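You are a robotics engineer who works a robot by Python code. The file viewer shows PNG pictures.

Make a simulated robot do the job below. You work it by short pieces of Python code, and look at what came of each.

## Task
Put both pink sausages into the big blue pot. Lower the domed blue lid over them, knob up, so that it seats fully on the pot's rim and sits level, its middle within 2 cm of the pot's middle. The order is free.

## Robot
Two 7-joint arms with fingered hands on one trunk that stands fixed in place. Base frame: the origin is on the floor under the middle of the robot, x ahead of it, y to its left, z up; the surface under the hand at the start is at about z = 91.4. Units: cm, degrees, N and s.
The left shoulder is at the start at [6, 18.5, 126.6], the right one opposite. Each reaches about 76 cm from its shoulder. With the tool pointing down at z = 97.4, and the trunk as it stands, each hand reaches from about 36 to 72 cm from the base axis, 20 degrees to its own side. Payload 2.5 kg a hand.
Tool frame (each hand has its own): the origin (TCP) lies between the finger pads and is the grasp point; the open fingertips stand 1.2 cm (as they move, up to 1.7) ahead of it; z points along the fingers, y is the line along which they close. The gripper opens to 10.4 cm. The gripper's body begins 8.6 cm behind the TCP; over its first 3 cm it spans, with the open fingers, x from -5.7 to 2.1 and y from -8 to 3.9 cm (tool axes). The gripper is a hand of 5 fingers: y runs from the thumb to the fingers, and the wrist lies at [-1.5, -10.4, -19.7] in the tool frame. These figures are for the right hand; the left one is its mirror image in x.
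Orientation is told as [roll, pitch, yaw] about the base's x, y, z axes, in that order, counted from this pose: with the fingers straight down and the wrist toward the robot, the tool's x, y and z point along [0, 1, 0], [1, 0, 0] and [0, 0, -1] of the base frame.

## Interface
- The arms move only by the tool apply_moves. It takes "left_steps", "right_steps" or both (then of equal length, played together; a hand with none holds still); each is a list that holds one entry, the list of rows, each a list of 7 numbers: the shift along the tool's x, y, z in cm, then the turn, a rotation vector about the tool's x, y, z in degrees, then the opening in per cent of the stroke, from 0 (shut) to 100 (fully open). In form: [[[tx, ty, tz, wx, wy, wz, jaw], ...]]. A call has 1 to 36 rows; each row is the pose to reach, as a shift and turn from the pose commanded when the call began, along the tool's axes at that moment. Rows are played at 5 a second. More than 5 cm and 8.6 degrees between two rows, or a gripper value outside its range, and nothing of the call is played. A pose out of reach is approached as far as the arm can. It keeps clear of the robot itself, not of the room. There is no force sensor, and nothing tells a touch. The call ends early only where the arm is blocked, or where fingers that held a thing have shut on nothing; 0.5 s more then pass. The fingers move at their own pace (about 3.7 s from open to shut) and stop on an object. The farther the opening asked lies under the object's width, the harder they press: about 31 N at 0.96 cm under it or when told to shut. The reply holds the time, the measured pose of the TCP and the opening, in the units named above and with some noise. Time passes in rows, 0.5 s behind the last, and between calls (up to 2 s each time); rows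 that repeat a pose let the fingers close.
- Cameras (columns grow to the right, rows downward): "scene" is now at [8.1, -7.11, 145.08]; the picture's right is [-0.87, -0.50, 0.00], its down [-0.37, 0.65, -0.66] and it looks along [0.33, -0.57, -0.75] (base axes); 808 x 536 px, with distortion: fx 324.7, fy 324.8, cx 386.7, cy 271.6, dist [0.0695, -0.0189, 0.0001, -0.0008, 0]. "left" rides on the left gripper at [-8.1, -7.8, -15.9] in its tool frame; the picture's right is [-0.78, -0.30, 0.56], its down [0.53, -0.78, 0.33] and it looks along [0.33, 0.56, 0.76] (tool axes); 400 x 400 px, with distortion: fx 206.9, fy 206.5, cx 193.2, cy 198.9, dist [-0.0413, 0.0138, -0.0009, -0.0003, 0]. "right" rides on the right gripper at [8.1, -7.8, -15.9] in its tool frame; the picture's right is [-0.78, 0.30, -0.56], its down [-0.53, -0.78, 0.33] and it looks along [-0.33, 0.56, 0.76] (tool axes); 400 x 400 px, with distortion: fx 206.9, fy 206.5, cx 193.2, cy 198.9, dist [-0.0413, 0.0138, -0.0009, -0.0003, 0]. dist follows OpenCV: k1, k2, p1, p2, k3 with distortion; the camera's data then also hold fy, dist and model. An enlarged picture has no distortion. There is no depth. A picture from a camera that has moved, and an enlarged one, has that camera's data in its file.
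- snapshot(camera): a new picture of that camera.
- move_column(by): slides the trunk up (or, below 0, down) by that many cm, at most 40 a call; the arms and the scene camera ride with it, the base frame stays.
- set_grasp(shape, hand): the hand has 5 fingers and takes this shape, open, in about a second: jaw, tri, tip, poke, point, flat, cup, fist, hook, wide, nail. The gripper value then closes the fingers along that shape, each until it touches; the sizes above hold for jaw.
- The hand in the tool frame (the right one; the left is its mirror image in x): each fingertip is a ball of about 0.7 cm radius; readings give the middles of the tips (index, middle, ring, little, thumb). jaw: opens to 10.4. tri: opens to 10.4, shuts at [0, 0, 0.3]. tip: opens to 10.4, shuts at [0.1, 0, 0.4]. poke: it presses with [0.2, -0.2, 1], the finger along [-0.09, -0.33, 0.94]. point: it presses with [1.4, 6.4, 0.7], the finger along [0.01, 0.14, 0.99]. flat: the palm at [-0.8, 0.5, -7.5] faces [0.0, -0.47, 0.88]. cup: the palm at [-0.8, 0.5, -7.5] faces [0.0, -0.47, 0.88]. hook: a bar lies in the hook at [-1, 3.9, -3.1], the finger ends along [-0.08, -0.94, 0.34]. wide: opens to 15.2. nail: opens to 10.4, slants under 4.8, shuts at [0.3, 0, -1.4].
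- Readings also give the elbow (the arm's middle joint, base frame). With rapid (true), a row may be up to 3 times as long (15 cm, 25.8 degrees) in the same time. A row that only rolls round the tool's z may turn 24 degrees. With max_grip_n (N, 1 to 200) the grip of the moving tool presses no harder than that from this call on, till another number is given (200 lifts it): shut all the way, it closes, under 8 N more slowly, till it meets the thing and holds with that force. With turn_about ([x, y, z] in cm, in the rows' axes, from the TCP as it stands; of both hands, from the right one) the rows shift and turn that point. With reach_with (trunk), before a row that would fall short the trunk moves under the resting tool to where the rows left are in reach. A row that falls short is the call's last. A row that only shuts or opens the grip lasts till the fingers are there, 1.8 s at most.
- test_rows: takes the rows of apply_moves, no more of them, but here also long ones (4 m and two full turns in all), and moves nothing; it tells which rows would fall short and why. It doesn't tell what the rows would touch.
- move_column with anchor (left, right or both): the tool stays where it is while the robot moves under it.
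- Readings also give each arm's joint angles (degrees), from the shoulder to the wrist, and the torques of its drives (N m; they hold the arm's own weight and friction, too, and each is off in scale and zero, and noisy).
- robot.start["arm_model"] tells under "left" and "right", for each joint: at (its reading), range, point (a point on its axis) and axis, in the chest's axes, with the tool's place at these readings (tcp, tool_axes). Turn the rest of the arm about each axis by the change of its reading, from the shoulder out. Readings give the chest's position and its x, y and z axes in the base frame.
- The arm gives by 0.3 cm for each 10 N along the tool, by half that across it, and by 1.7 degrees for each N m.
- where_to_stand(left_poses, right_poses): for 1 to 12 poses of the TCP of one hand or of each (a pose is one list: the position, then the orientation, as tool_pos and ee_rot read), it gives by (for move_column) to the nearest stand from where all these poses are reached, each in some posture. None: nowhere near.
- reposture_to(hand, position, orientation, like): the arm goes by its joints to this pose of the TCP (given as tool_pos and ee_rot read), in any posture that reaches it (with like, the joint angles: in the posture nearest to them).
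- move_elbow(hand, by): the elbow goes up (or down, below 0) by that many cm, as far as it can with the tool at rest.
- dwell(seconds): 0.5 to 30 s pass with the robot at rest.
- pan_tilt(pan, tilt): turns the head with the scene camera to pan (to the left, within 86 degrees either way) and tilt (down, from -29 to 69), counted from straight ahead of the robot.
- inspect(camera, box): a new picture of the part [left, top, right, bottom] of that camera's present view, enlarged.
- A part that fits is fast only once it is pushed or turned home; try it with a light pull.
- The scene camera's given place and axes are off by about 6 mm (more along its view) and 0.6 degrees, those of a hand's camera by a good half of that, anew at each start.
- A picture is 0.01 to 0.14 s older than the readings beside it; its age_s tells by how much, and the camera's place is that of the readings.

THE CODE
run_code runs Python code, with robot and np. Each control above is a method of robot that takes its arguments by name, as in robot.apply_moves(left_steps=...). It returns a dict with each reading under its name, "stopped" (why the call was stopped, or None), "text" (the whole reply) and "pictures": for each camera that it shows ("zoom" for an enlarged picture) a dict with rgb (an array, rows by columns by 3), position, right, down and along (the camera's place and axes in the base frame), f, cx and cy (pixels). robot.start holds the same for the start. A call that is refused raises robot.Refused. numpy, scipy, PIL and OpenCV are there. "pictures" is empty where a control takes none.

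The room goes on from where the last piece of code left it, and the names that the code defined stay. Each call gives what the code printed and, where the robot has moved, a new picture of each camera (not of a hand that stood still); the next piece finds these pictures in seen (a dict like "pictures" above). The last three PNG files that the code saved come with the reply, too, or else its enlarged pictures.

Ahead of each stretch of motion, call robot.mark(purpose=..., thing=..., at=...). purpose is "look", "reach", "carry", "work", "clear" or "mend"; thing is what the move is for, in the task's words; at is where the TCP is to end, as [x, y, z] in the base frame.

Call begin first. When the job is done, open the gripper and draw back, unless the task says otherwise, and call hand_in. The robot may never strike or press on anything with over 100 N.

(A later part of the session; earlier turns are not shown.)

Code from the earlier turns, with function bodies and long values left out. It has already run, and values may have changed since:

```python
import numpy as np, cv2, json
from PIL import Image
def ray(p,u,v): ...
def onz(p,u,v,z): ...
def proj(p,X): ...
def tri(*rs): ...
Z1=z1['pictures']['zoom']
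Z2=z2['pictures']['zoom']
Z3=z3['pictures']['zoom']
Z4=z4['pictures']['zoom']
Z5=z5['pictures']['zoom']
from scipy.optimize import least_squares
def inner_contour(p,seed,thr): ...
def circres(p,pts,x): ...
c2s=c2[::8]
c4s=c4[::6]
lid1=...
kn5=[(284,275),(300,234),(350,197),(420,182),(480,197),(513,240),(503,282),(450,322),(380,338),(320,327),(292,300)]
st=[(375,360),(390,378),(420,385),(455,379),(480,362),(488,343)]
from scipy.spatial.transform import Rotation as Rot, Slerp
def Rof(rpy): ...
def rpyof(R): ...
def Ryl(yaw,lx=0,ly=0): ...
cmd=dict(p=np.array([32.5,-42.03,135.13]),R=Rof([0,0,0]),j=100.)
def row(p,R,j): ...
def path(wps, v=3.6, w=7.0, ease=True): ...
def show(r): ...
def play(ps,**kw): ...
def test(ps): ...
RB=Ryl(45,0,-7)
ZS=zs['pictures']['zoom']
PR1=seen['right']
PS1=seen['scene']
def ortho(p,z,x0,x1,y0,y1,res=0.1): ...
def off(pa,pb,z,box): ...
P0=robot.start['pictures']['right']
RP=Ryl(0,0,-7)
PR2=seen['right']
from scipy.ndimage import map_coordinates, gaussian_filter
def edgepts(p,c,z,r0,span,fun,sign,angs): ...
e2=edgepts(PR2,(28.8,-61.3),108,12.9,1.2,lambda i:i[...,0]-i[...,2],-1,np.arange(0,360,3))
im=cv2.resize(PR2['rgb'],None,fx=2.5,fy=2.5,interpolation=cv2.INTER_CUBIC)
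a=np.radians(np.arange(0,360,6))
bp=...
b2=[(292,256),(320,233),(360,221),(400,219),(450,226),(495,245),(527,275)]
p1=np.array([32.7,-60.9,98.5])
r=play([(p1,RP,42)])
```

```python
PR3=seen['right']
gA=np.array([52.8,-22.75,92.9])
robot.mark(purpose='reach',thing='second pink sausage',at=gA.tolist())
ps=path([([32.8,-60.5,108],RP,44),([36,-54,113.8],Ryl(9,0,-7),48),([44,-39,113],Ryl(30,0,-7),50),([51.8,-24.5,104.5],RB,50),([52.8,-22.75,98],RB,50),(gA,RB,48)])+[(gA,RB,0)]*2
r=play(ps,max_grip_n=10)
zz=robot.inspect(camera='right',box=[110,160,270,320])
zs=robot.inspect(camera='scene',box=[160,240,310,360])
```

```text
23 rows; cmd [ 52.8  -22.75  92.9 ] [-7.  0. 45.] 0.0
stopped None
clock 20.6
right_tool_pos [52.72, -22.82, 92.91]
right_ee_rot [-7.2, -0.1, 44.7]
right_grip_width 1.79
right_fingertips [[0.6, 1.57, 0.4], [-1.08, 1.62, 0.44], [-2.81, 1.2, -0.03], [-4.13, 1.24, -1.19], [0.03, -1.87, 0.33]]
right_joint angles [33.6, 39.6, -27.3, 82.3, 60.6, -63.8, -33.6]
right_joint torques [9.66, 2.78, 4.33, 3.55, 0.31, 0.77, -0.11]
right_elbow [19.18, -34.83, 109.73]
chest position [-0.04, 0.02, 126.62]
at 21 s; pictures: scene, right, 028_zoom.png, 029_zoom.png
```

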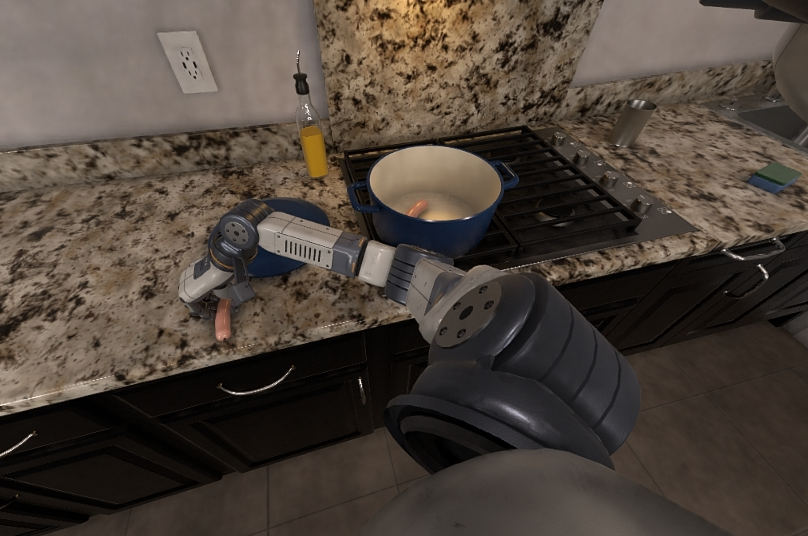

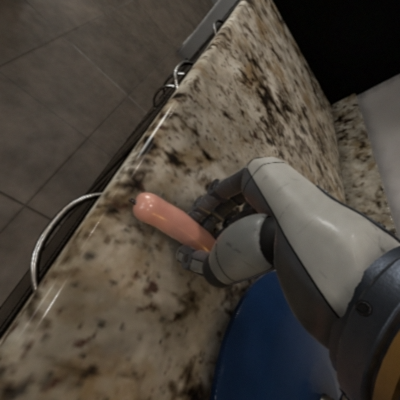

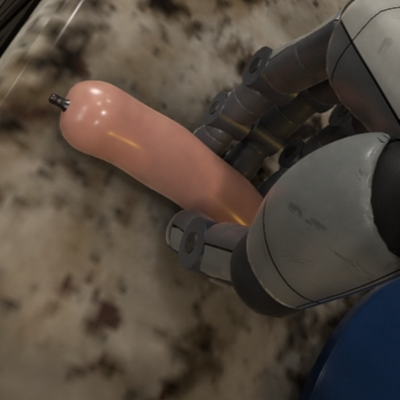

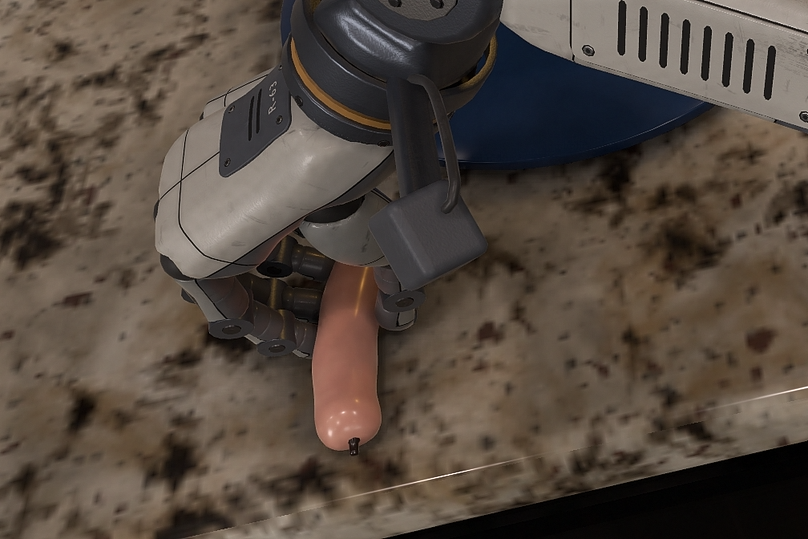

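```python
print([onz(PR3,*q,98) for q in [(145,210),(175,228),(205,250)]])
p2=np.array([26.5,-61,98.5])
robot.mark(purpose='carry',thing='second pink sausage',at=p2.tolist())
ps=path([([52.6,-23,98],RB,0),([50.5,-26.5,106],Ryl(43,0,-7),0),([42,-39.5,113.6],Ryl(28,0,-7),0),([29.5,-57,113.8],Ryl(4,0,-7),0),([26.7,-61,108],RP,0),(p2,RP,0)])
r=play(ps)
zs=robot.inspect(camera='scene',box=[350,110,550,310])
```

```text
[array([ 32.58, -55.99,  98.  ]), array([ 32.8 , -59.33,  98.  ]), array([ 32.69, -63.47,  98.  ])]
22 rows; cmd [ 26.5 -61.   98.5] [-7.  0.  0.] 0.0
stopped None
clock 25.3
right_tool_pos [26.49, -61.1, 98.47]
right_ee_rot [-7.0, 0.1, -0.1]
right_grip_width 1.6
right_fingertips [[0.7, 1.45, 0.38], [-1.14, 1.5, 0.46], [-2.71, 1.2, -0.04], [-4.19, 1.26, -1.21], [0.03, -1.72, 0.28]]
right_joint angles [-9.3, 45.3, 65.5, 78.4, 56.0, -88.2, -54.6]
right_joint torques [2.7, 9.67, 2.78, 4.05, 0.62, 0.64, -0.09]
right_elbow [3.59, -39.1, 109.15]
chest position [-0.04, 0.01, 126.59]
at 25 s; pictures: scene, right, 032_zoom.png
```

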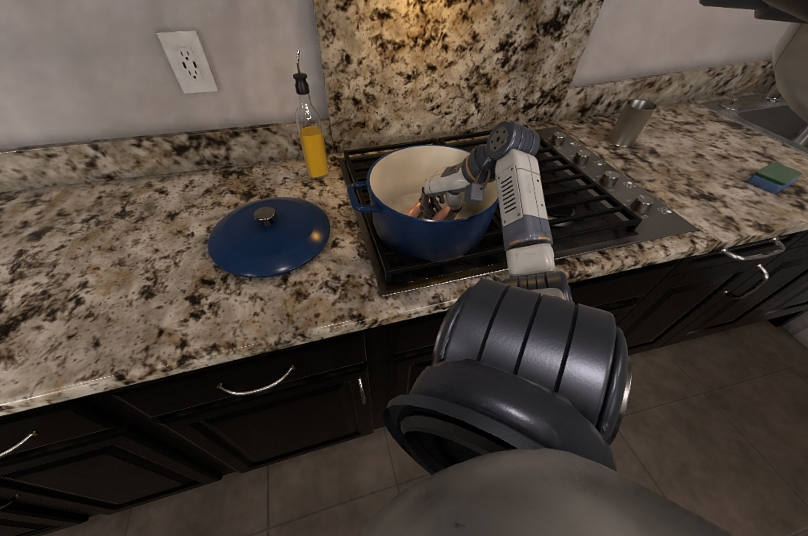

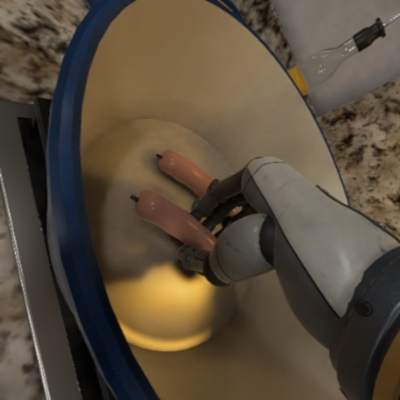

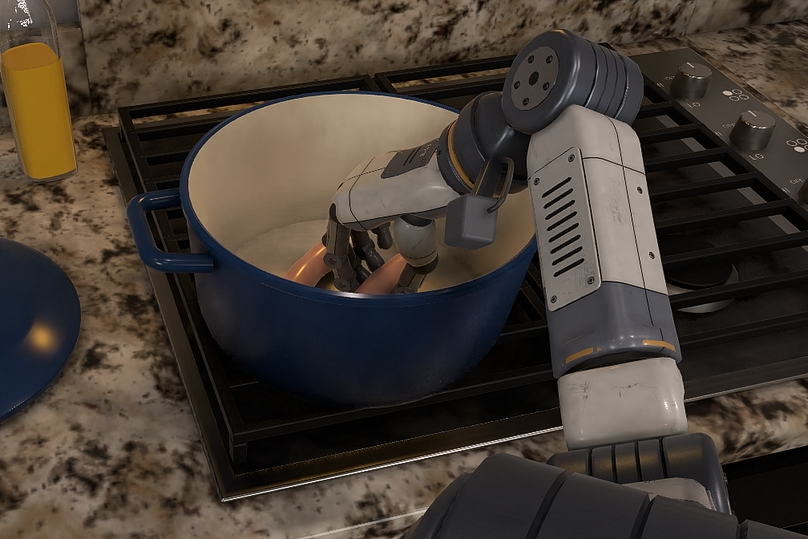

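```python
def ontool(p,u,v,T,R,x):
    o,d=ray(p,u,v);o=R.T@(o-T);d=R.T@d;return o+d*(x-o[0])/d[0]
T=np.array([41.43,-33.9,101.91])
for n,q,x in [('PIP',(203,188),1.6),('DIP',(227,222),1.45),('tip',(254,224),.55),('thIP',(445,158),1.0),('thtip',(428,179),0)]:
    print(n,ontool(ZS,*q,T,RB,x))
PR4=seen['right']
RL=Ryl(-15)
pre=np.array([61.3,-43.7,104.0])
robot.mark(purpose='clear',thing='second pink sausage',at=p2.tolist())
r=play([(p2,RP,37)])
ps=path([([26.7,-61,103],RP,37),([28.3,-60.3,109.5],Ryl(-1,0,-6),42),([35,-57,113.5],Ryl(-4,0,-4),55),([49,-50,112.5],Ryl(-10,0,-2),70),([59.5,-44.6,107.5],RL,74),(pre,RL,74)])
robot.mark(purpose='reach',thing='knob of the domed blue lid',at=[61.3,-43.7,97.2])
r=play(ps)
zz=robot.inspect(camera='right',box=[110,160,270,320]);ZK=zz['pictures']['zoom']
zs=robot.inspect(camera='scene',box=[205,150,325,240]);ZKS=zs['pictures']['zoom']
zp=robot.inspect(camera='scene',box=[330,110,530,310]);ZP=zp['pictures']['zoom']
```

```text
PIP [ 1.6   4.25 -4.14]
DIP [ 1.45  3.98 -1.66]
tip [ 0.55  3.26 -0.03]
thIP [ 1.   -4.55 -2.5 ]
thtip [ 0.   -3.71 -0.09]
1 rows; cmd [ 26.5 -61.   98.5] [-7.  0.  0.] 37.0
stopped None
clock 26.5
right_tool_pos [26.33, -61.03, 98.6]
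right_ee_rot [-7.0, 0.0, -0.1]
right_grip_width 3.75
right_fingertips [[0.62, 2.64, 0.4], [-1.11, 2.57, 0.4], [-2.7, 2.69, -0.03], [-4.32, 2.88, -1.24], [0.0, -2.76, 0.27]]
right_joint angles [-9.3, 45.3, 65.5, 78.5, 56.1, -88.3, -54.5]
right_joint torques [2.31, 9.69, 2.73, 3.9, 0.55, 0.59, -0.11]
right_elbow [3.89, -39.03, 109.04]
chest position [-0.04, 0.02, 126.59]
17 rows; cmd [ 61.3 -43.7 104. ] [  0.   0. -15.] 74.0
stopped None
clock 30.4
right_tool_pos [61.33, -43.74, 104.02]
right_ee_rot [-0.3, 0.0, -15.2]
right_grip_width 7.86
right_fingertips [[0.65, 4.5, 0.43], [-1.11, 4.54, 0.42], [-2.8, 4.64, 0.07], [-4.3, 4.51, -1.28], [-0.02, -4.58, 0.38]]
right_joint angles [65.3, 39.2, -26.3, 42.4, 40.1, -66.5, 1.1]
right_joint torques [11.47, 2.93, 2.7, 4.15, -0.03, 0.76, -0.07]
right_elbow [26.4, -34.98, 119.13]
chest position [-0.04, 0.03, 126.6]
at 30 s; pictures: scene, right, 036_zoom.png, 037_zoom.png, 038_zoom.png
```

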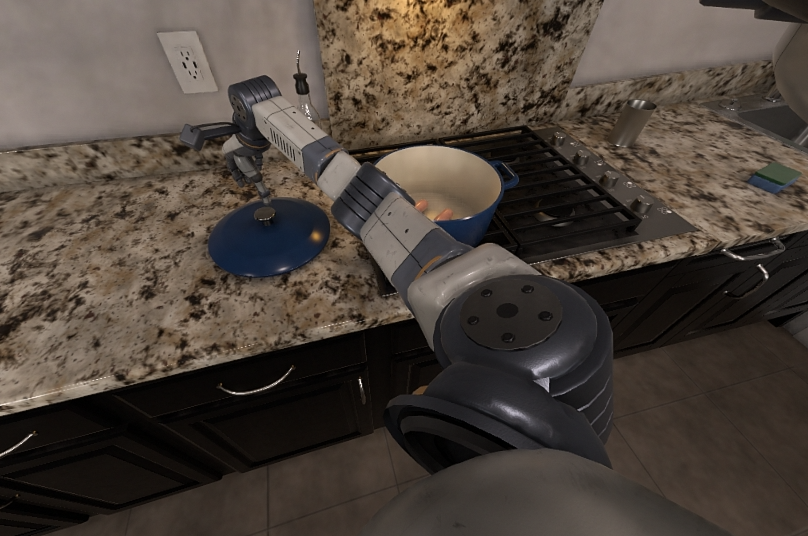

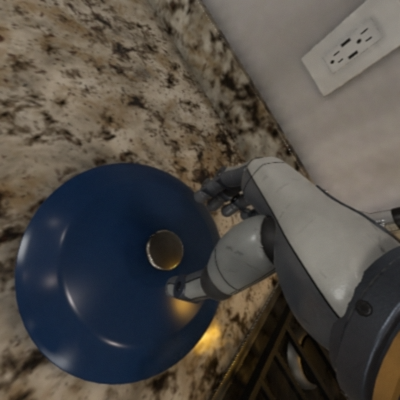

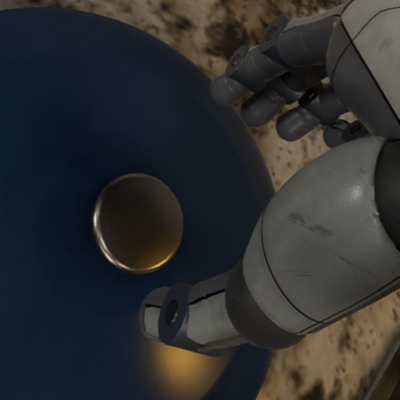

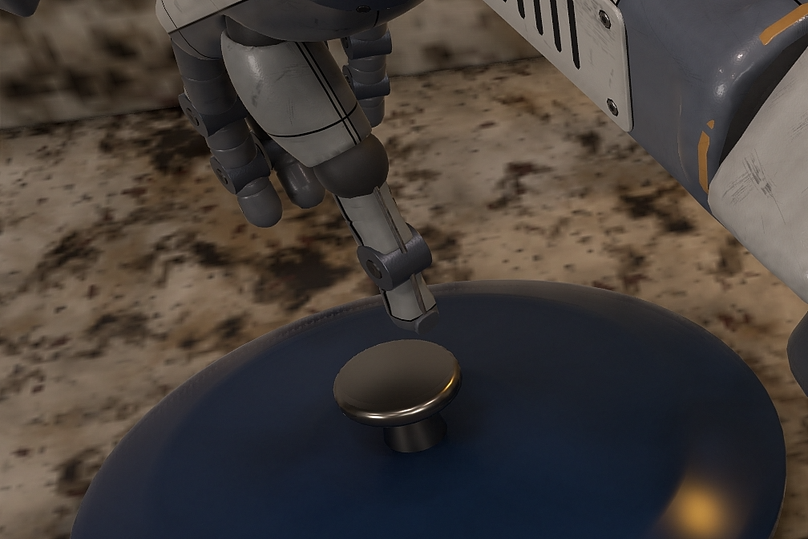

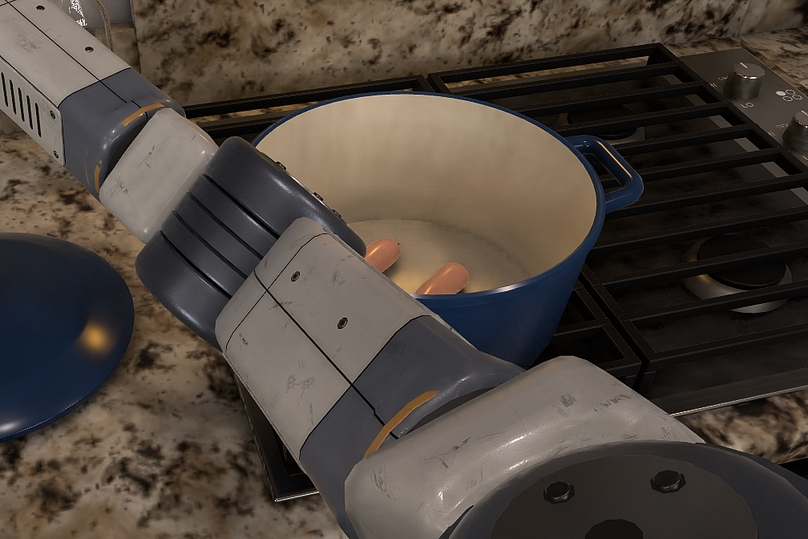

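```python
PR5=seen['right']
zk=robot.inspect(camera='right',box=[130,215,200,285]);ZK2=zk['pictures']['zoom']
el=edgepts(PR5,(61.3,-43.9),92.9,13.7,1.2,lambda i:(i[...,2]-i[...,0])/(i.sum(2)+30),-1,np.arange(0,360,3))
el3=edgepts(Z3,(61.3,-43.9),92.9,13.7,1.2,lambda i:(i[...,2]-i[...,0])/(i.sum(2)+30),-1,np.arange(0,360,3))
el2=edgepts(PR2,(61.3,-43.9),92.9,13.7,1.2,lambda i:(i[...,2]-i[...,0])/(i.sum(2)+30),-1,np.arange(0,360,3))
for z in [92,92.4,92.8,93.2]:
    o=[]
    for p,c in [(PR5,el),(Z3,el3),(PR2,el2)]:
        r=least_squares(lambda x:circres(p,c,[x[0],x[1],z,x[2]]),[61.3,-43.9,13.7],loss='cauchy',f_scale=.1);o+=[r.x,round(np.median(abs(r.fun)),3)]
    print(z,*o)
kk=[(92,220),(98,195),(115,179),(136,173),(160,180),(177,198),(183,225),(178,250),(160,268),(138,274),(115,266),(98,246)]
kk5=kn5
for z in [97.6,98,98.4]:
    r=least_squares(lambda x:circres(ZK,kk,[x[0],x[1],z,x[2]]),[61,-44,2.4]);print('knob',z,r.x,np.std(r.fun))
T=np.array([61.33,-43.74,104.02]);Rm=Rof([-.3,0,-15.2])
tips=np.array([[0.65,4.5,0.43],[-1.11,4.54,0.42],[-2.8,4.64,0.07],[-0.02,-4.58,0.3]])@Rm.T+T
print(proj(ZK,tips));print(proj(ZKS,tips))
```

```text
92 [ 60.95 -44.19  14.13] 0.045 [ 61.94 -43.97  13.88] 0.035 [ 62.12 -43.63  14.02] 0.087
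92.4 [ 60.88 -44.04  13.93] 0.045 [ 61.69 -43.9   13.79] 0.034 [ 61.66 -43.72  13.84] 0.086
92.8 [ 60.81 -43.89  13.72] 0.044 [ 61.44 -43.83  13.7 ] 0.034 [ 61.19 -43.82  13.66] 0.085
93.2 [ 60.73 -43.74  13.52] 0.044 [ 61.18 -43.76  13.6 ] 0.034 [ 60.72 -43.91  13.49] 0.084
knob 97.6 [ 61.01 -44.43   2.41] 0.03290523082007119
knob 98 [ 60.91 -44.24   2.37] 0.03231842331547686
knob 98.4 [ 60.82 -44.04   2.33] 0.03173161581088268
[[216.94  90.08]
 [247.78 110.64]
 [281.15 126.16]
 [156.49 307.31]]
[[262.05 221.51]
 [304.99 201.09]
 [341.67 173.3 ]
 [410.32 318.85]]
at 30 s; pictures: 040_zoom.png
```

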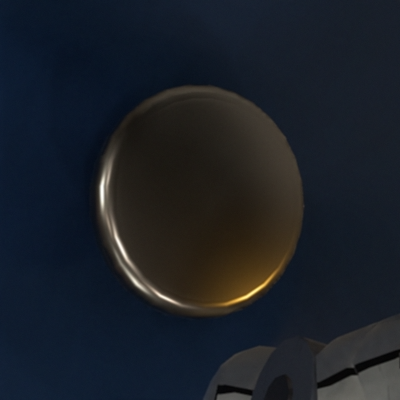

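```python
e3=edgepts(PR3,(28.7,-61.1),108.45,12.8,1.5,lambda i:i[...,0]-i[...,2],-1,np.arange(20,130,3))
e4=edgepts(PR4,(28.7,-61.1),108.45,12.8,1.0,lambda i:i[...,0]-i[...,2],-1,np.arange(60,180,3))
views=dict(Z1=(Z1,'s',0),Z2=(Z2,'s',0),Z5=(Z5,'s',0),Z3=(Z3,'h',1),Z4=(Z4,'h',1),P0=(P0,'h',1),PR1=(PR1,'h',2),PR2=(PR2,'h',3),PR3=(PR3,'h',4),PR4=(PR4,'h',5),PR5=(PR5,'h',6),ZK=(ZK,'h',7))
def xyof(p,pts):
    M=np.array([p['right'],p['down'],p['along']])
    return np.array([M@ray(p,u,v)[1] for u,v in pts])
obs=[('Z2','pot',c2s[::3]),('Z4','pot',c4s[::4]),('PR2','pot',e2[::2]),('PR3','pot',e3),('PR4','pot',e4),('Z1','lid',lid1),('Z3','lid',el3[::3]),('PR5','lid',el[::3]),('PR2','lid',el2[::4]),('ZK','knob',kk),('Z5','knob',kn5)]
obs=[(a,b,xyof(views[a][0],c)) for a,b,c in obs]
mt=[]
for a,b in [('Z1','PR1'),('Z3','PR1'),('Z1','Z3'),('Z1','PR5'),('Z3','PR5'),('P0','PR5'),('P0','PR1')]:
    n=0
    for x in range(32,95,6):
        for y in range(-62,-8,6):
            pa,pb=views[a][0],views[b][0]
            ok=(x+3-(y+3))*.707>47
            for p in (pa,pb):
                uv=proj(p,np.array([[x,y,91.4],[x+6,y,91.4],[x,y+6,91.4],[x+6,y+6,91.4]]));H,W=p['rgb'].shape[:2]
                ok&=uv.min()>0 and uv[:,0].max()<W and uv[:,1].max()<H
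            if not ok: continue
            d,sc=off(pa,pb,91.4,(x,x+6,y,y+6))
            if sc>.93 and abs(d).max()<1.5 and np.hypot(x+3-61,y+3+44)>18:
                c=np.array([x+3,y+3,91.4]);n+=1
                mt.append((a,xyof(pa,proj(pa,c+np.r_[d,0])),b,xyof(pb,proj(pb,c))))
    print(a,b,n)
def cam(n,x):
    p,k,i=views[n];e=x[0:6] if k=='h' else x[6:12]
    if i: e=e+x[23+6*(i-1):23+6*i]
    M=np.array([p['right'],p['down'],p['along']]).T
    return p['position']+M@e[:3],M@Rot.from_rotvec(e[3:],degrees=True).as_matrix()
def bp_(c,d,z):
    D=d@c[1].T;return c[0]+D*((z-c[0][2])/D[:,2])[:,None]
def res(x):
    C={n:cam(n,x) for n in views};o=[x[:3]/.25,x[3:6]/.3,x[6:9]/.5,x[9:12]/.5,[(x[22]-91.4)/.1],x[23:]/np.tile([.05]*3+[.1]*3,7)]
    G=dict(pot=x[12:16],lid=x[16:20],knob=[x[16],x[17],x[20],x[21]])
    rob=lambda e:np.sign(e)*np.sqrt(np.log1p(e**2))
    for a,b,d in obs:
        g=G[b];P=bp_(C[a],d,g[2]);o.append(rob((np.hypot(P[:,0]-g[0],P[:,1]-g[1])-g[3])/.15))
    for a,da,b,db in mt:
        o.append(rob((bp_(C[a],da,x[22])-bp_(C[b],db,x[22]))[0,:2]/.15))
    return np.concatenate(o)
x0=np.r_[np.zeros(12),28.7,-61.1,108.45,12.8,61.1,-43.9,92.8,13.7,98.1,2.37,91.4,np.zeros(42)]
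BA=least_squares(res,x0,max_nfev=40);xb=BA.x
print('hand',xb[:6],'scene',xb[6:12],'\npot',xb[12:16],'lid',xb[16:20],'knob',xb[20:22],'top',xb[22],np.median(abs(BA.fun))*.15)
cs=cam('Z5',xb);d=xyof(Z5,st)
print('stem base',least_squares(lambda x:np.hypot(*(bp_(cs,d,x[0])[:,:2]-xb[16:18]).T)-x[1],[95.7,1.2]).x)
```

```text
Z1 PR1 5
Z3 PR1 10
Z1 Z3 21
Z1 PR5 13
Z3 PR5 15
P0 PR5 17
P0 PR1 18
hand [-0.41  0.19  0.07 -0.05 -0.19 -0.15] scene [-0.01  0.32  0.46 -0.07 -0.11 -0.13] 
pot [ 28.45 -60.95 108.    12.81] lid [ 60.6  -43.58  92.6   13.61] knob [98.18  2.34] top 91.4912009644252 0.033500736131223646
stem base [95.67  1.15]
at 30 s; pictures: none, as the robot has not moved
```

```python
gL=np.array([60.68,-43.45,97.25])
robot.mark(purpose='reach',thing='knob of the domed blue lid',at=gL.tolist())
ps=path([([60.75,-43.47,100.5],RL,72),(gL,RL,68)],v=2.4)+[(gL,RL,0)]*2
r=play(ps,max_grip_n=40)
print(r['right_joint torques'])
zz=robot.inspect(camera='right',box=[140,170,270,300])
zs=robot.inspect(camera='scene',box=[205,160,325,250])
```

```text
8 rows; cmd [ 60.68 -43.45  97.25] [  0.   0. -15.] 0.0
stopped None
clock 34.2
right_tool_pos [60.43, -43.41, 96.81]
right_ee_rot [-0.1, 0.2, -15.1]
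right_grip_width 2.37
right_fingertips [[0.62, 2.0, 0.32], [-1.27, 1.74, 0.29], [-2.73, 1.43, 0.04], [-4.23, 1.59, -1.11], [0.13, -1.74, 0.22]]
right_joint angles [56.6, 38.1, -25.0, 41.3, 40.7, -57.8, 1.1]
right_joint torques [15.01, 4.23, 3.86, 5.98, 0.06, 2.08, 0.04]
right_elbow [24.99, -34.45, 116.4]
chest position [-0.04, -0.0, 126.6]
[15.01, 4.23, 3.86, 5.98, 0.06, 2.08, 0.04]
at 34 s; pictures: scene, right, 042_zoom.png, 043_zoom.png
```

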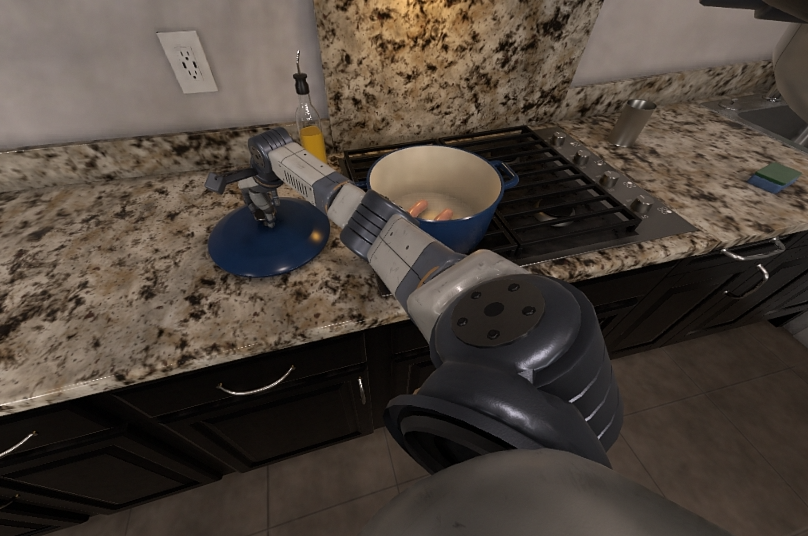

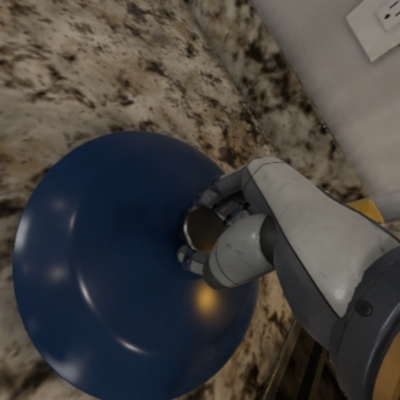

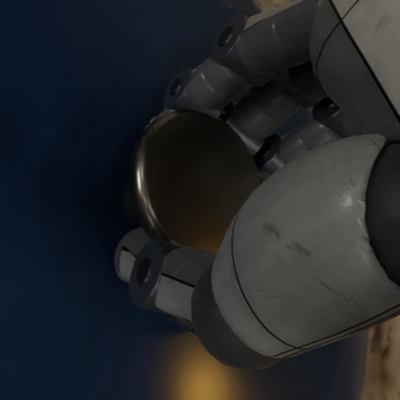

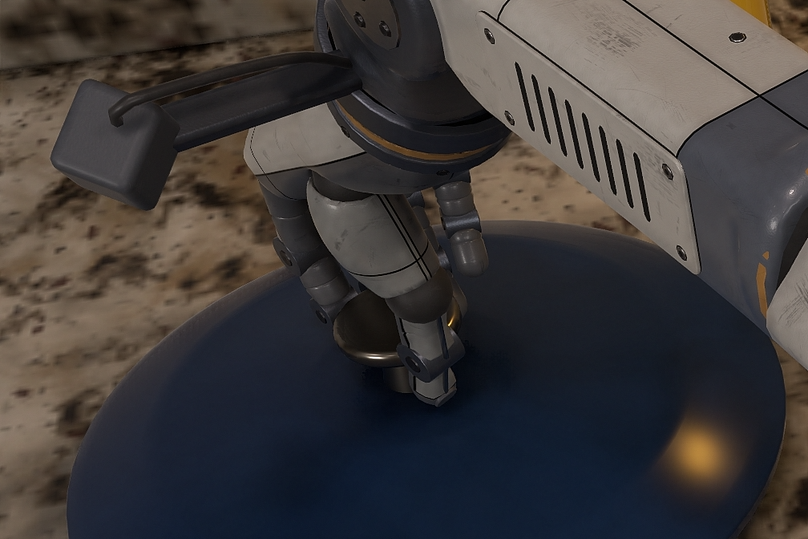

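```python
def corr(p,k):
    e=xb[0:6] if k=='h' else xb[6:12]
    M=np.array([p['right'],p['down'],p['along']]).T
    M2=M@Rot.from_rotvec(e[3:],degrees=True).as_matrix()
    q=dict(p);q.update(position=p['position']+M@e[:3],right=M2[:,0],down=M2[:,1],along=M2[:,2]);return q
blue=lambda i:(i[...,2]-i[...,0])/(i.sum(2)+30)
def circ3(x,r,angs):
    R=Rot.from_rotvec([x[3],x[4],0],degrees=True).as_matrix();a=np.radians(angs)
    return np.stack([r*np.cos(a),r*np.sin(a),0*a],1)@R.T+x[:3]
def fitlid(vs,x0,rl=13.61):
    rs=[(p['position'],np.array([ray(p,u,v)[1] for u,v in e])) for p,e in vs]
    def f(x):
        n=Rot.from_rotvec([x[3],x[4],0],degrees=True).as_matrix()[:,2];o=[]
        for c,D in rs:
            P=c+D*(((x[:3]-c)@n)/(D@n))[:,None];o.append(np.linalg.norm(P-x[:3],axis=1)-rl)
        return np.concatenate(o)
    r=least_squares(f,x0,loss='soft_l1',f_scale=.2);r=least_squares(f,r.x,loss='cauchy',f_scale=.08);return r.x,np.median(abs(r.fun))
PR6=corr(seen['right'],'h');PS6=corr(seen['scene'],'s')
vs=[(p,edgepts(p,(60.6,-43.6),92.7,13.6,1.5,blue,-1,np.arange(0,360,3))) for p in (PR6,PS6)]
print('before lift',fitlid(vs,np.array([60.6,-43.6,92.7,0,0])))
robot.mark(purpose='carry',thing='domed blue lid',at=[28.5,-60.9,113])
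r=play(path([([60.4,-43.6,108],RL,0)],v=2.6))
PR7=corr(r['pictures']['right'],'h') if 'right' in r['pictures'] else corr(robot.snapshot(camera='right')['pictures']['right'],'h')
ZS7=corr(robot.inspect(camera='scene',box=[160,110,350,260])['pictures']['zoom'],'s')
vs=[(p,edgepts(p,(60.3,-43.7),103.3,13.6,2.0,blue,-1,np.arange(0,360,3))) for p in (PR7,ZS7)]
print('after lift',fitlid(vs,np.array([60.3,-43.7,103.3,0,0])))
```

```text
before lift (array([ 60.66, -43.43,  92.68,  -0.13,  -0.41]), np.float64(0.09377100804585936))
7 rows; cmd [ 60.4 -43.6 108. ] [  0.   0. -15.] 0.0
stopped None
clock 36.6
right_tool_pos [60.33, -43.57, 107.9]
right_ee_rot [-0.1, 0.4, -15.1]
right_grip_width 2.25
right_fingertips [[0.69, 2.13, 0.38], [-1.27, 1.74, 0.29], [-2.73, 1.43, 0.04], [-4.23, 1.59, -1.11], [-0.04, -1.68, 0.07]]
right_joint angles [66.9, 41.3, -24.7, 48.9, 39.7, -74.1, 2.9]
right_joint torques [20.7, 4.38, 6.04, 8.22, 0.14, 2.71, 0.07]
right_elbow [25.71, -35.88, 120.2]
chest position [0.2, -0.12, 126.66]
after lift (array([ 60.37, -43.18, 103.94,   2.77,  -0.53]), np.float64(0.05663292898640471))
at 37 s; pictures: scene, right, 047_zoom.png
```

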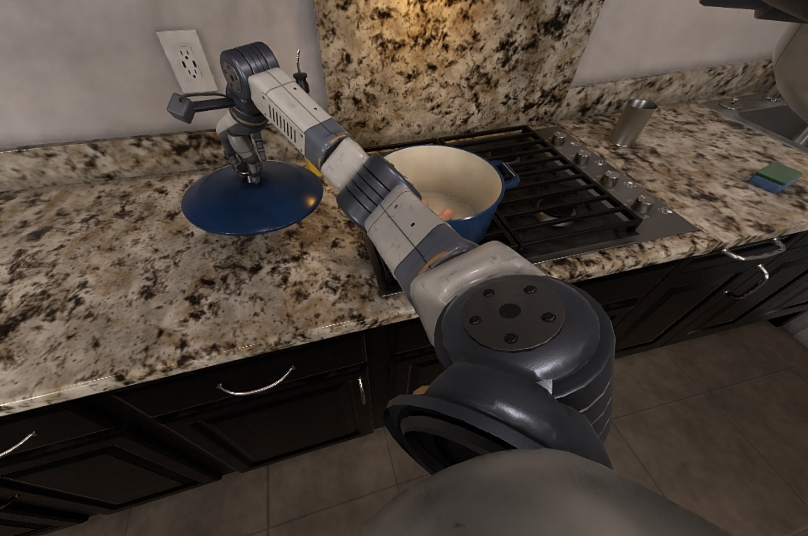

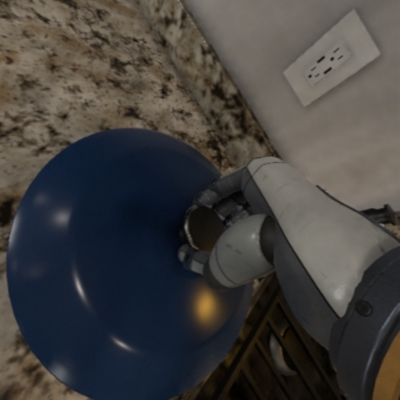

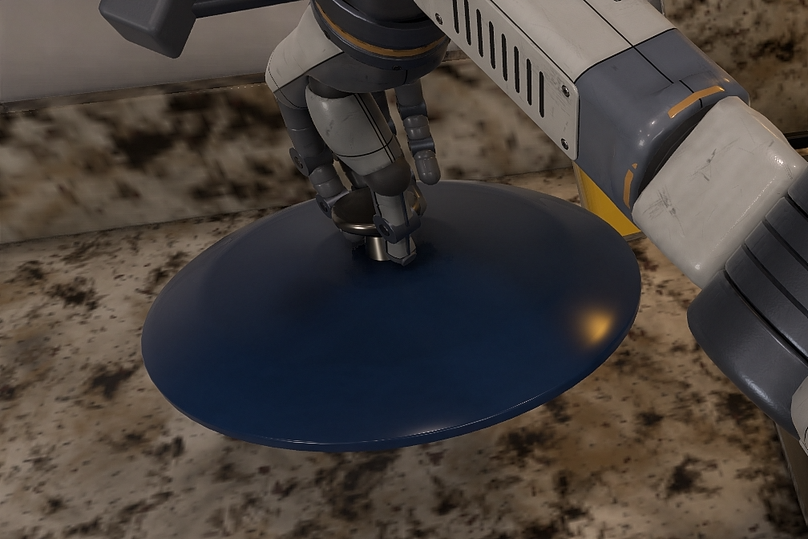

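```python
L=fitlid(vs,np.array([60.3,-43.7,103.3,0,0]))[0]
Rc=Rot.from_rotvec([-L[3],-L[4],0],degrees=True).as_matrix()
offs=Rc@(L[:3]-cmd['p']);RL2=Rc@RL
potc=xb[12:15].copy()
hov=potc+np.array([0,0,2.8])-offs
print(offs,hov)
ps=path([([58.8,-44.5,114],RL2,0),([51,-48.8,117.8],RL2,0),([35,-57.7,117.8],RL2,0),(hov,RL2,0)],v=3.0)
r=play(ps)
PR8=corr(robot.snapshot(camera='right')['pictures']['right'],'h')
ZS8=corr(robot.inspect(camera='scene',box=[340,115,530,265])['pictures']['zoom'],'s')
g=hov+offs
vs=[(p,edgepts(p,g[:2],g[2],13.6,1.0,blue,-1,np.arange(0,360,3))) for p in (PR8,ZS8)]
print('hover',fitlid(vs,np.r_[g,0,0]),fitlid(vs[:1],np.r_[g,0,0]))
```

```text
[-0.07  0.22 -4.08] [ 28.52 -61.18 114.87]
17 rows; cmd [ 28.52 -61.18 114.87] [ -2.82  -0.21 -14.99] 0.0
stopped None
clock 40.5
right_tool_pos [28.41, -61.27, 114.88]
right_ee_rot [-2.6, 0.0, -15.0]
right_grip_width 2.25
right_fingertips [[0.69, 2.13, 0.38], [-1.27, 1.74, 0.29], [-2.73, 1.43, 0.04], [-4.23, 1.59, -1.11], [0.09, -1.71, 0.07]]
right_joint angles [6.5, 63.3, 61.8, 80.7, 50.8, -106.0, -27.9]
right_joint torques [6.96, 17.49, 5.59, 6.37, 1.09, 2.38, -0.04]
right_elbow [7.97, -43.42, 116.48]
chest position [0.08, -0.19, 126.76]
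hover (array([ 28.69, -61.05, 110.86,   0.27,   0.11]), np.float64(0.09765635730067324)) (array([ 28.75, -61.12, 110.82,   1.7 ,   1.14]), np.float64(0.07982914771549421))
at 40 s; pictures: scene, right, 051_zoom.png
```

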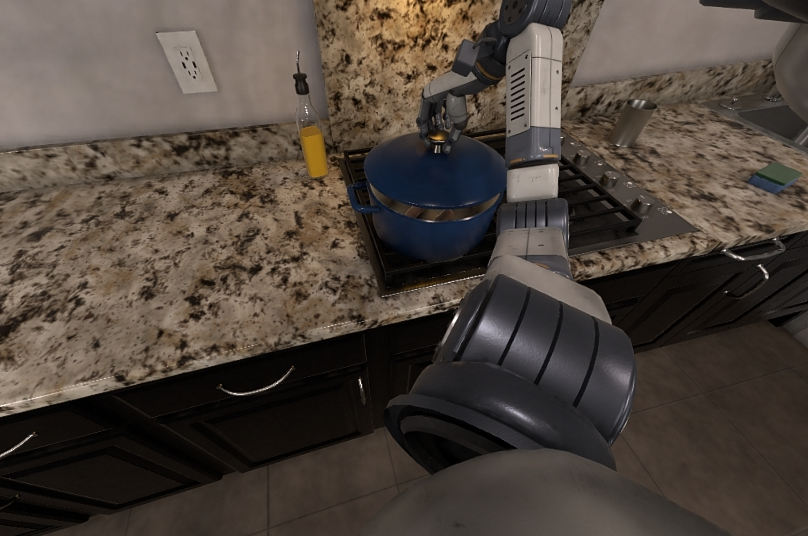

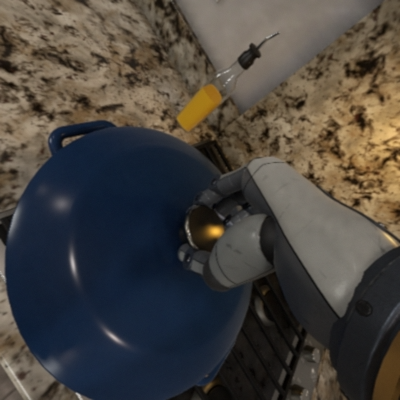

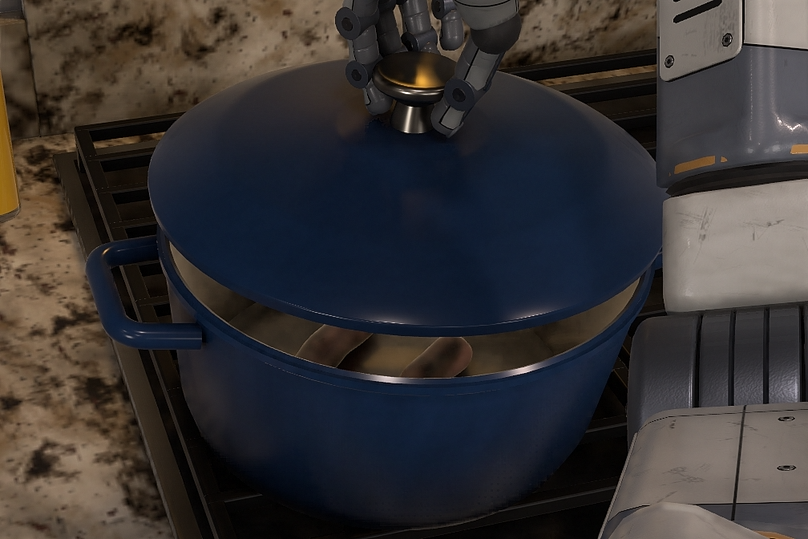

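```python
im=cv2.resize(ZS8['rgb'],None,fx=2,fy=2,interpolation=cv2.INTER_CUBIC);im=(255*(im/255.)**.65).astype(np.uint8)
def draw(im,p,x,r,col,s=2):
    for u,v in proj(p,circ3(np.array(x,float),r,np.arange(0,360,3))): cv2.circle(im,(int(round(u*s+(s-1)/2)),int(round(v*s+(s-1)/2))),1,col,-1)
Lh=fitlid(vs,np.r_[g,0,0])[0]
draw(im,ZS8,np.r_[potc,0,0],12.81,(0,255,0));draw(im,ZS8,Lh,13.61,(255,0,0))
draw(im,ZS8,Lh+np.array([0,0,5.58,0,0]),2.34,(0,255,255))
Image.fromarray(im).save('o.png')
im=cv2.resize(PR8['rgb'],None,fx=2.5,fy=2.5,interpolation=cv2.INTER_CUBIC);im=(255*(im/255.)**.65).astype(np.uint8)
draw(im,PR8,Lh,13.61,(255,0,0),2.5);draw(im,PR8,Lh+np.array([0,0,5.58,0,0]),2.34,(0,255,255),2.5)
Image.fromarray(im).save('o2.png')
print(r['chest axes'],ZS8['position'],ZS8['along'],corr(Z2,'s')['position'],corr(Z2,'s')['along'])
print('handle shift',off(corr(Z2,'s'),ZS8,106,(34,44,-56,-46)))
```

```text
[[1.0, 0.0, -0.0008], [0.0, 1.0, 0.0017], [0.0008, -0.0017, 1.0]] [  8.24  -7.36 144.61] [ 0.33 -0.57 -0.75] [  8.14  -7.16 144.53] [ 0.33 -0.57 -0.75]
handle shift (array([0., 0.]), 0.68)
at 40 s; pictures: o.png, o2.png
```

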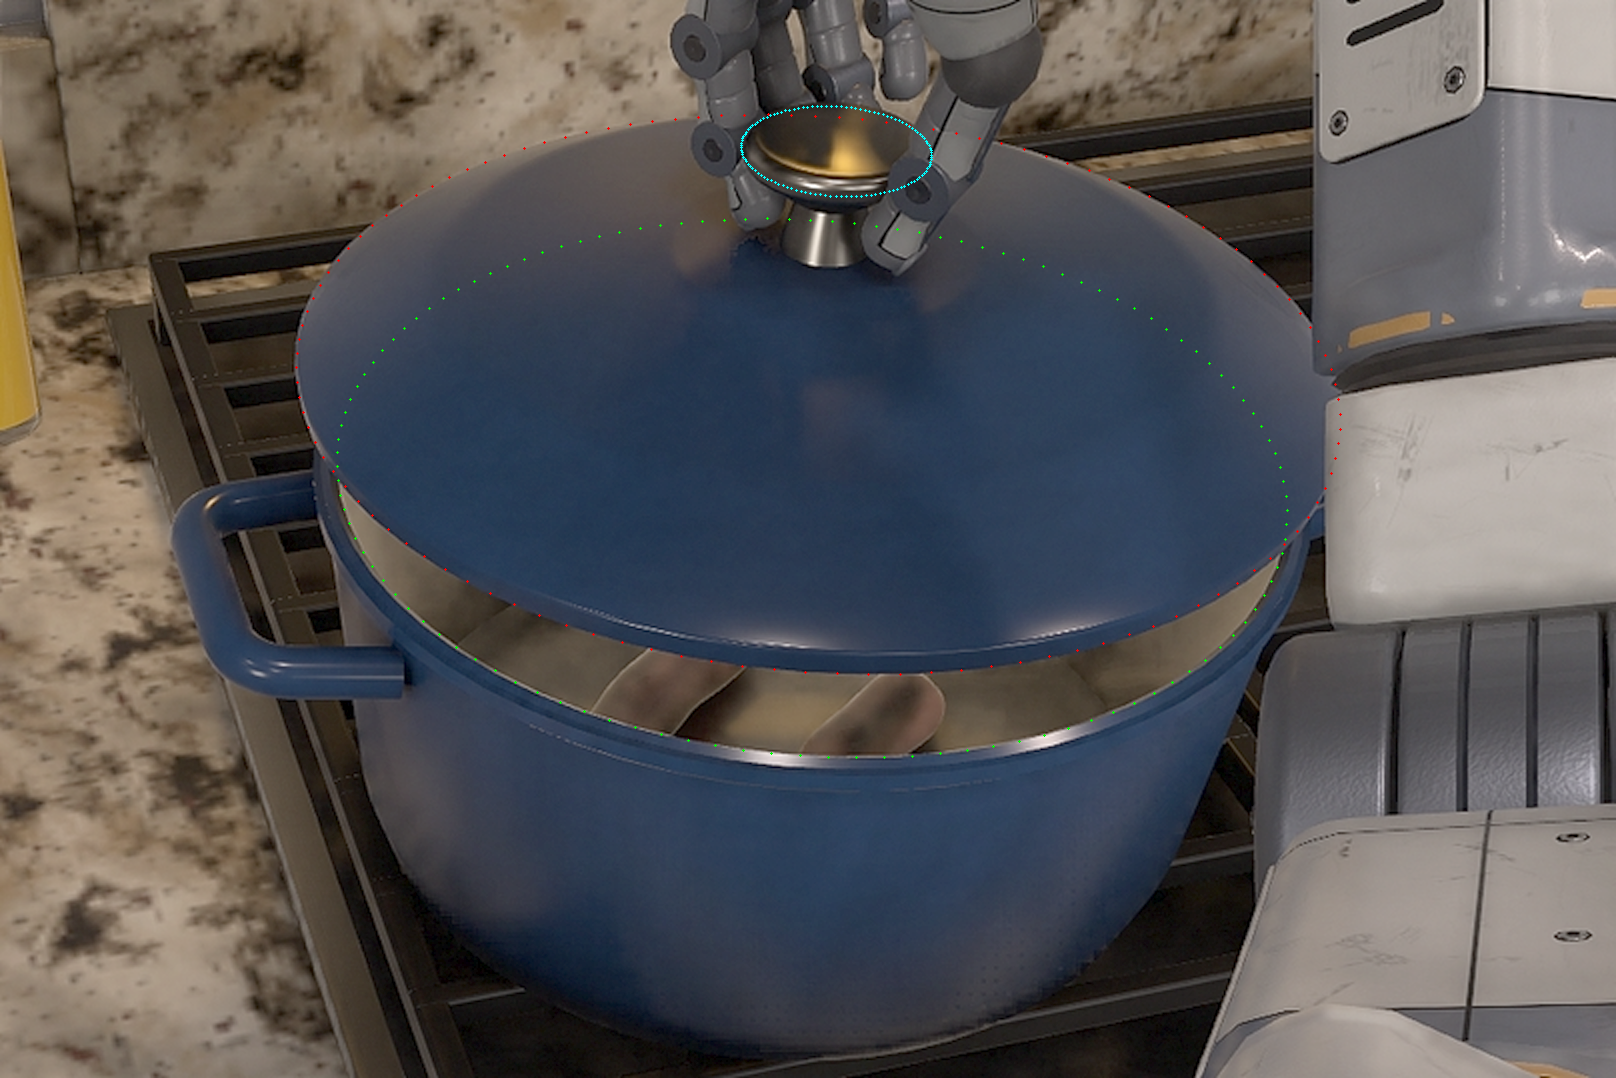

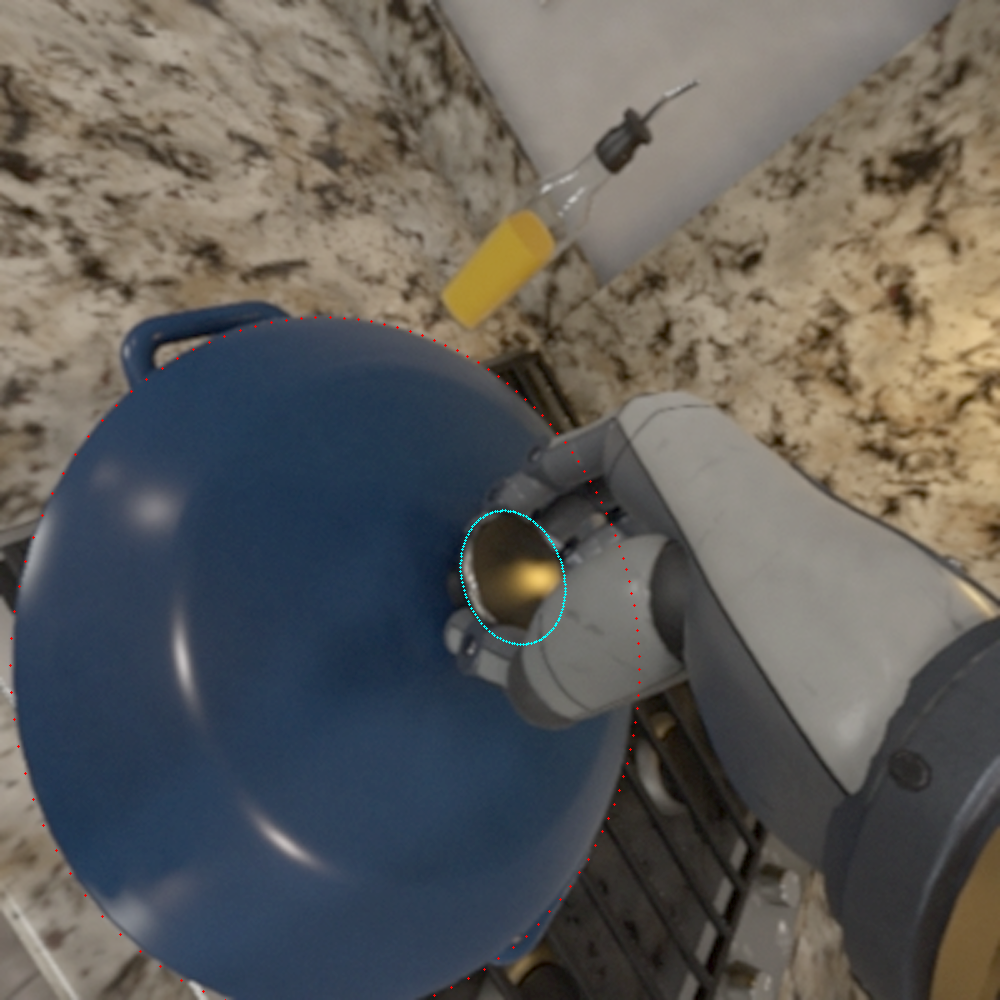

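```python
h=cmd['p'].copy();d=np.array([-.2,.1,0])
ps=[(h+d*.8+[0,0,-.5],RL2,0)]+[(h+d+[0,0,-z],RL2,0) for z in (1.1,1.7,2.2,2.6,2.95,3.2)]
r=play(ps)
PR9=corr(robot.snapshot(camera='right')['pictures']['right'],'h')
ZS9=corr(robot.inspect(camera='scene',box=[340,115,530,265])['pictures']['zoom'],'s')
im=cv2.resize(ZS9['rgb'],None,fx=2,fy=2,interpolation=cv2.INTER_CUBIC);im=(255*(im/255.)**.65).astype(np.uint8)
draw(im,ZS9,np.r_[potc+[0,0,.1],0,0],13.61,(255,0,0));draw(im,ZS9,np.r_[potc+[0,0,5.68],0,0],2.34,(0,255,255))
Image.fromarray(im).save('o.png')
```

```text
7 rows; cmd [ 28.32 -61.08 111.67] [ -2.82  -0.21 -14.99] 0.0
stopped None
clock 42.1
right_tool_pos [28.25, -61.08, 112.58]
right_ee_rot [-3.1, -1.0, -15.1]
right_grip_width 2.26
right_fingertips [[0.65, 2.21, 0.32], [-1.22, 1.6, 0.29], [-2.73, 1.43, 0.04], [-4.23, 1.59, -1.11], [0.15, -1.65, 0.1]]
right_joint angles [4.6, 58.5, 63.9, 83.3, 48.8, -104.0, -30.1]
right_joint torques [2.48, 10.01, 1.59, 3.46, 0.18, 0.41, -0.04]
right_elbow [7.83, -42.47, 114.13]
chest position [0.02, 0.09, 126.8]
at 42 s; pictures: scene, right, o.png
```

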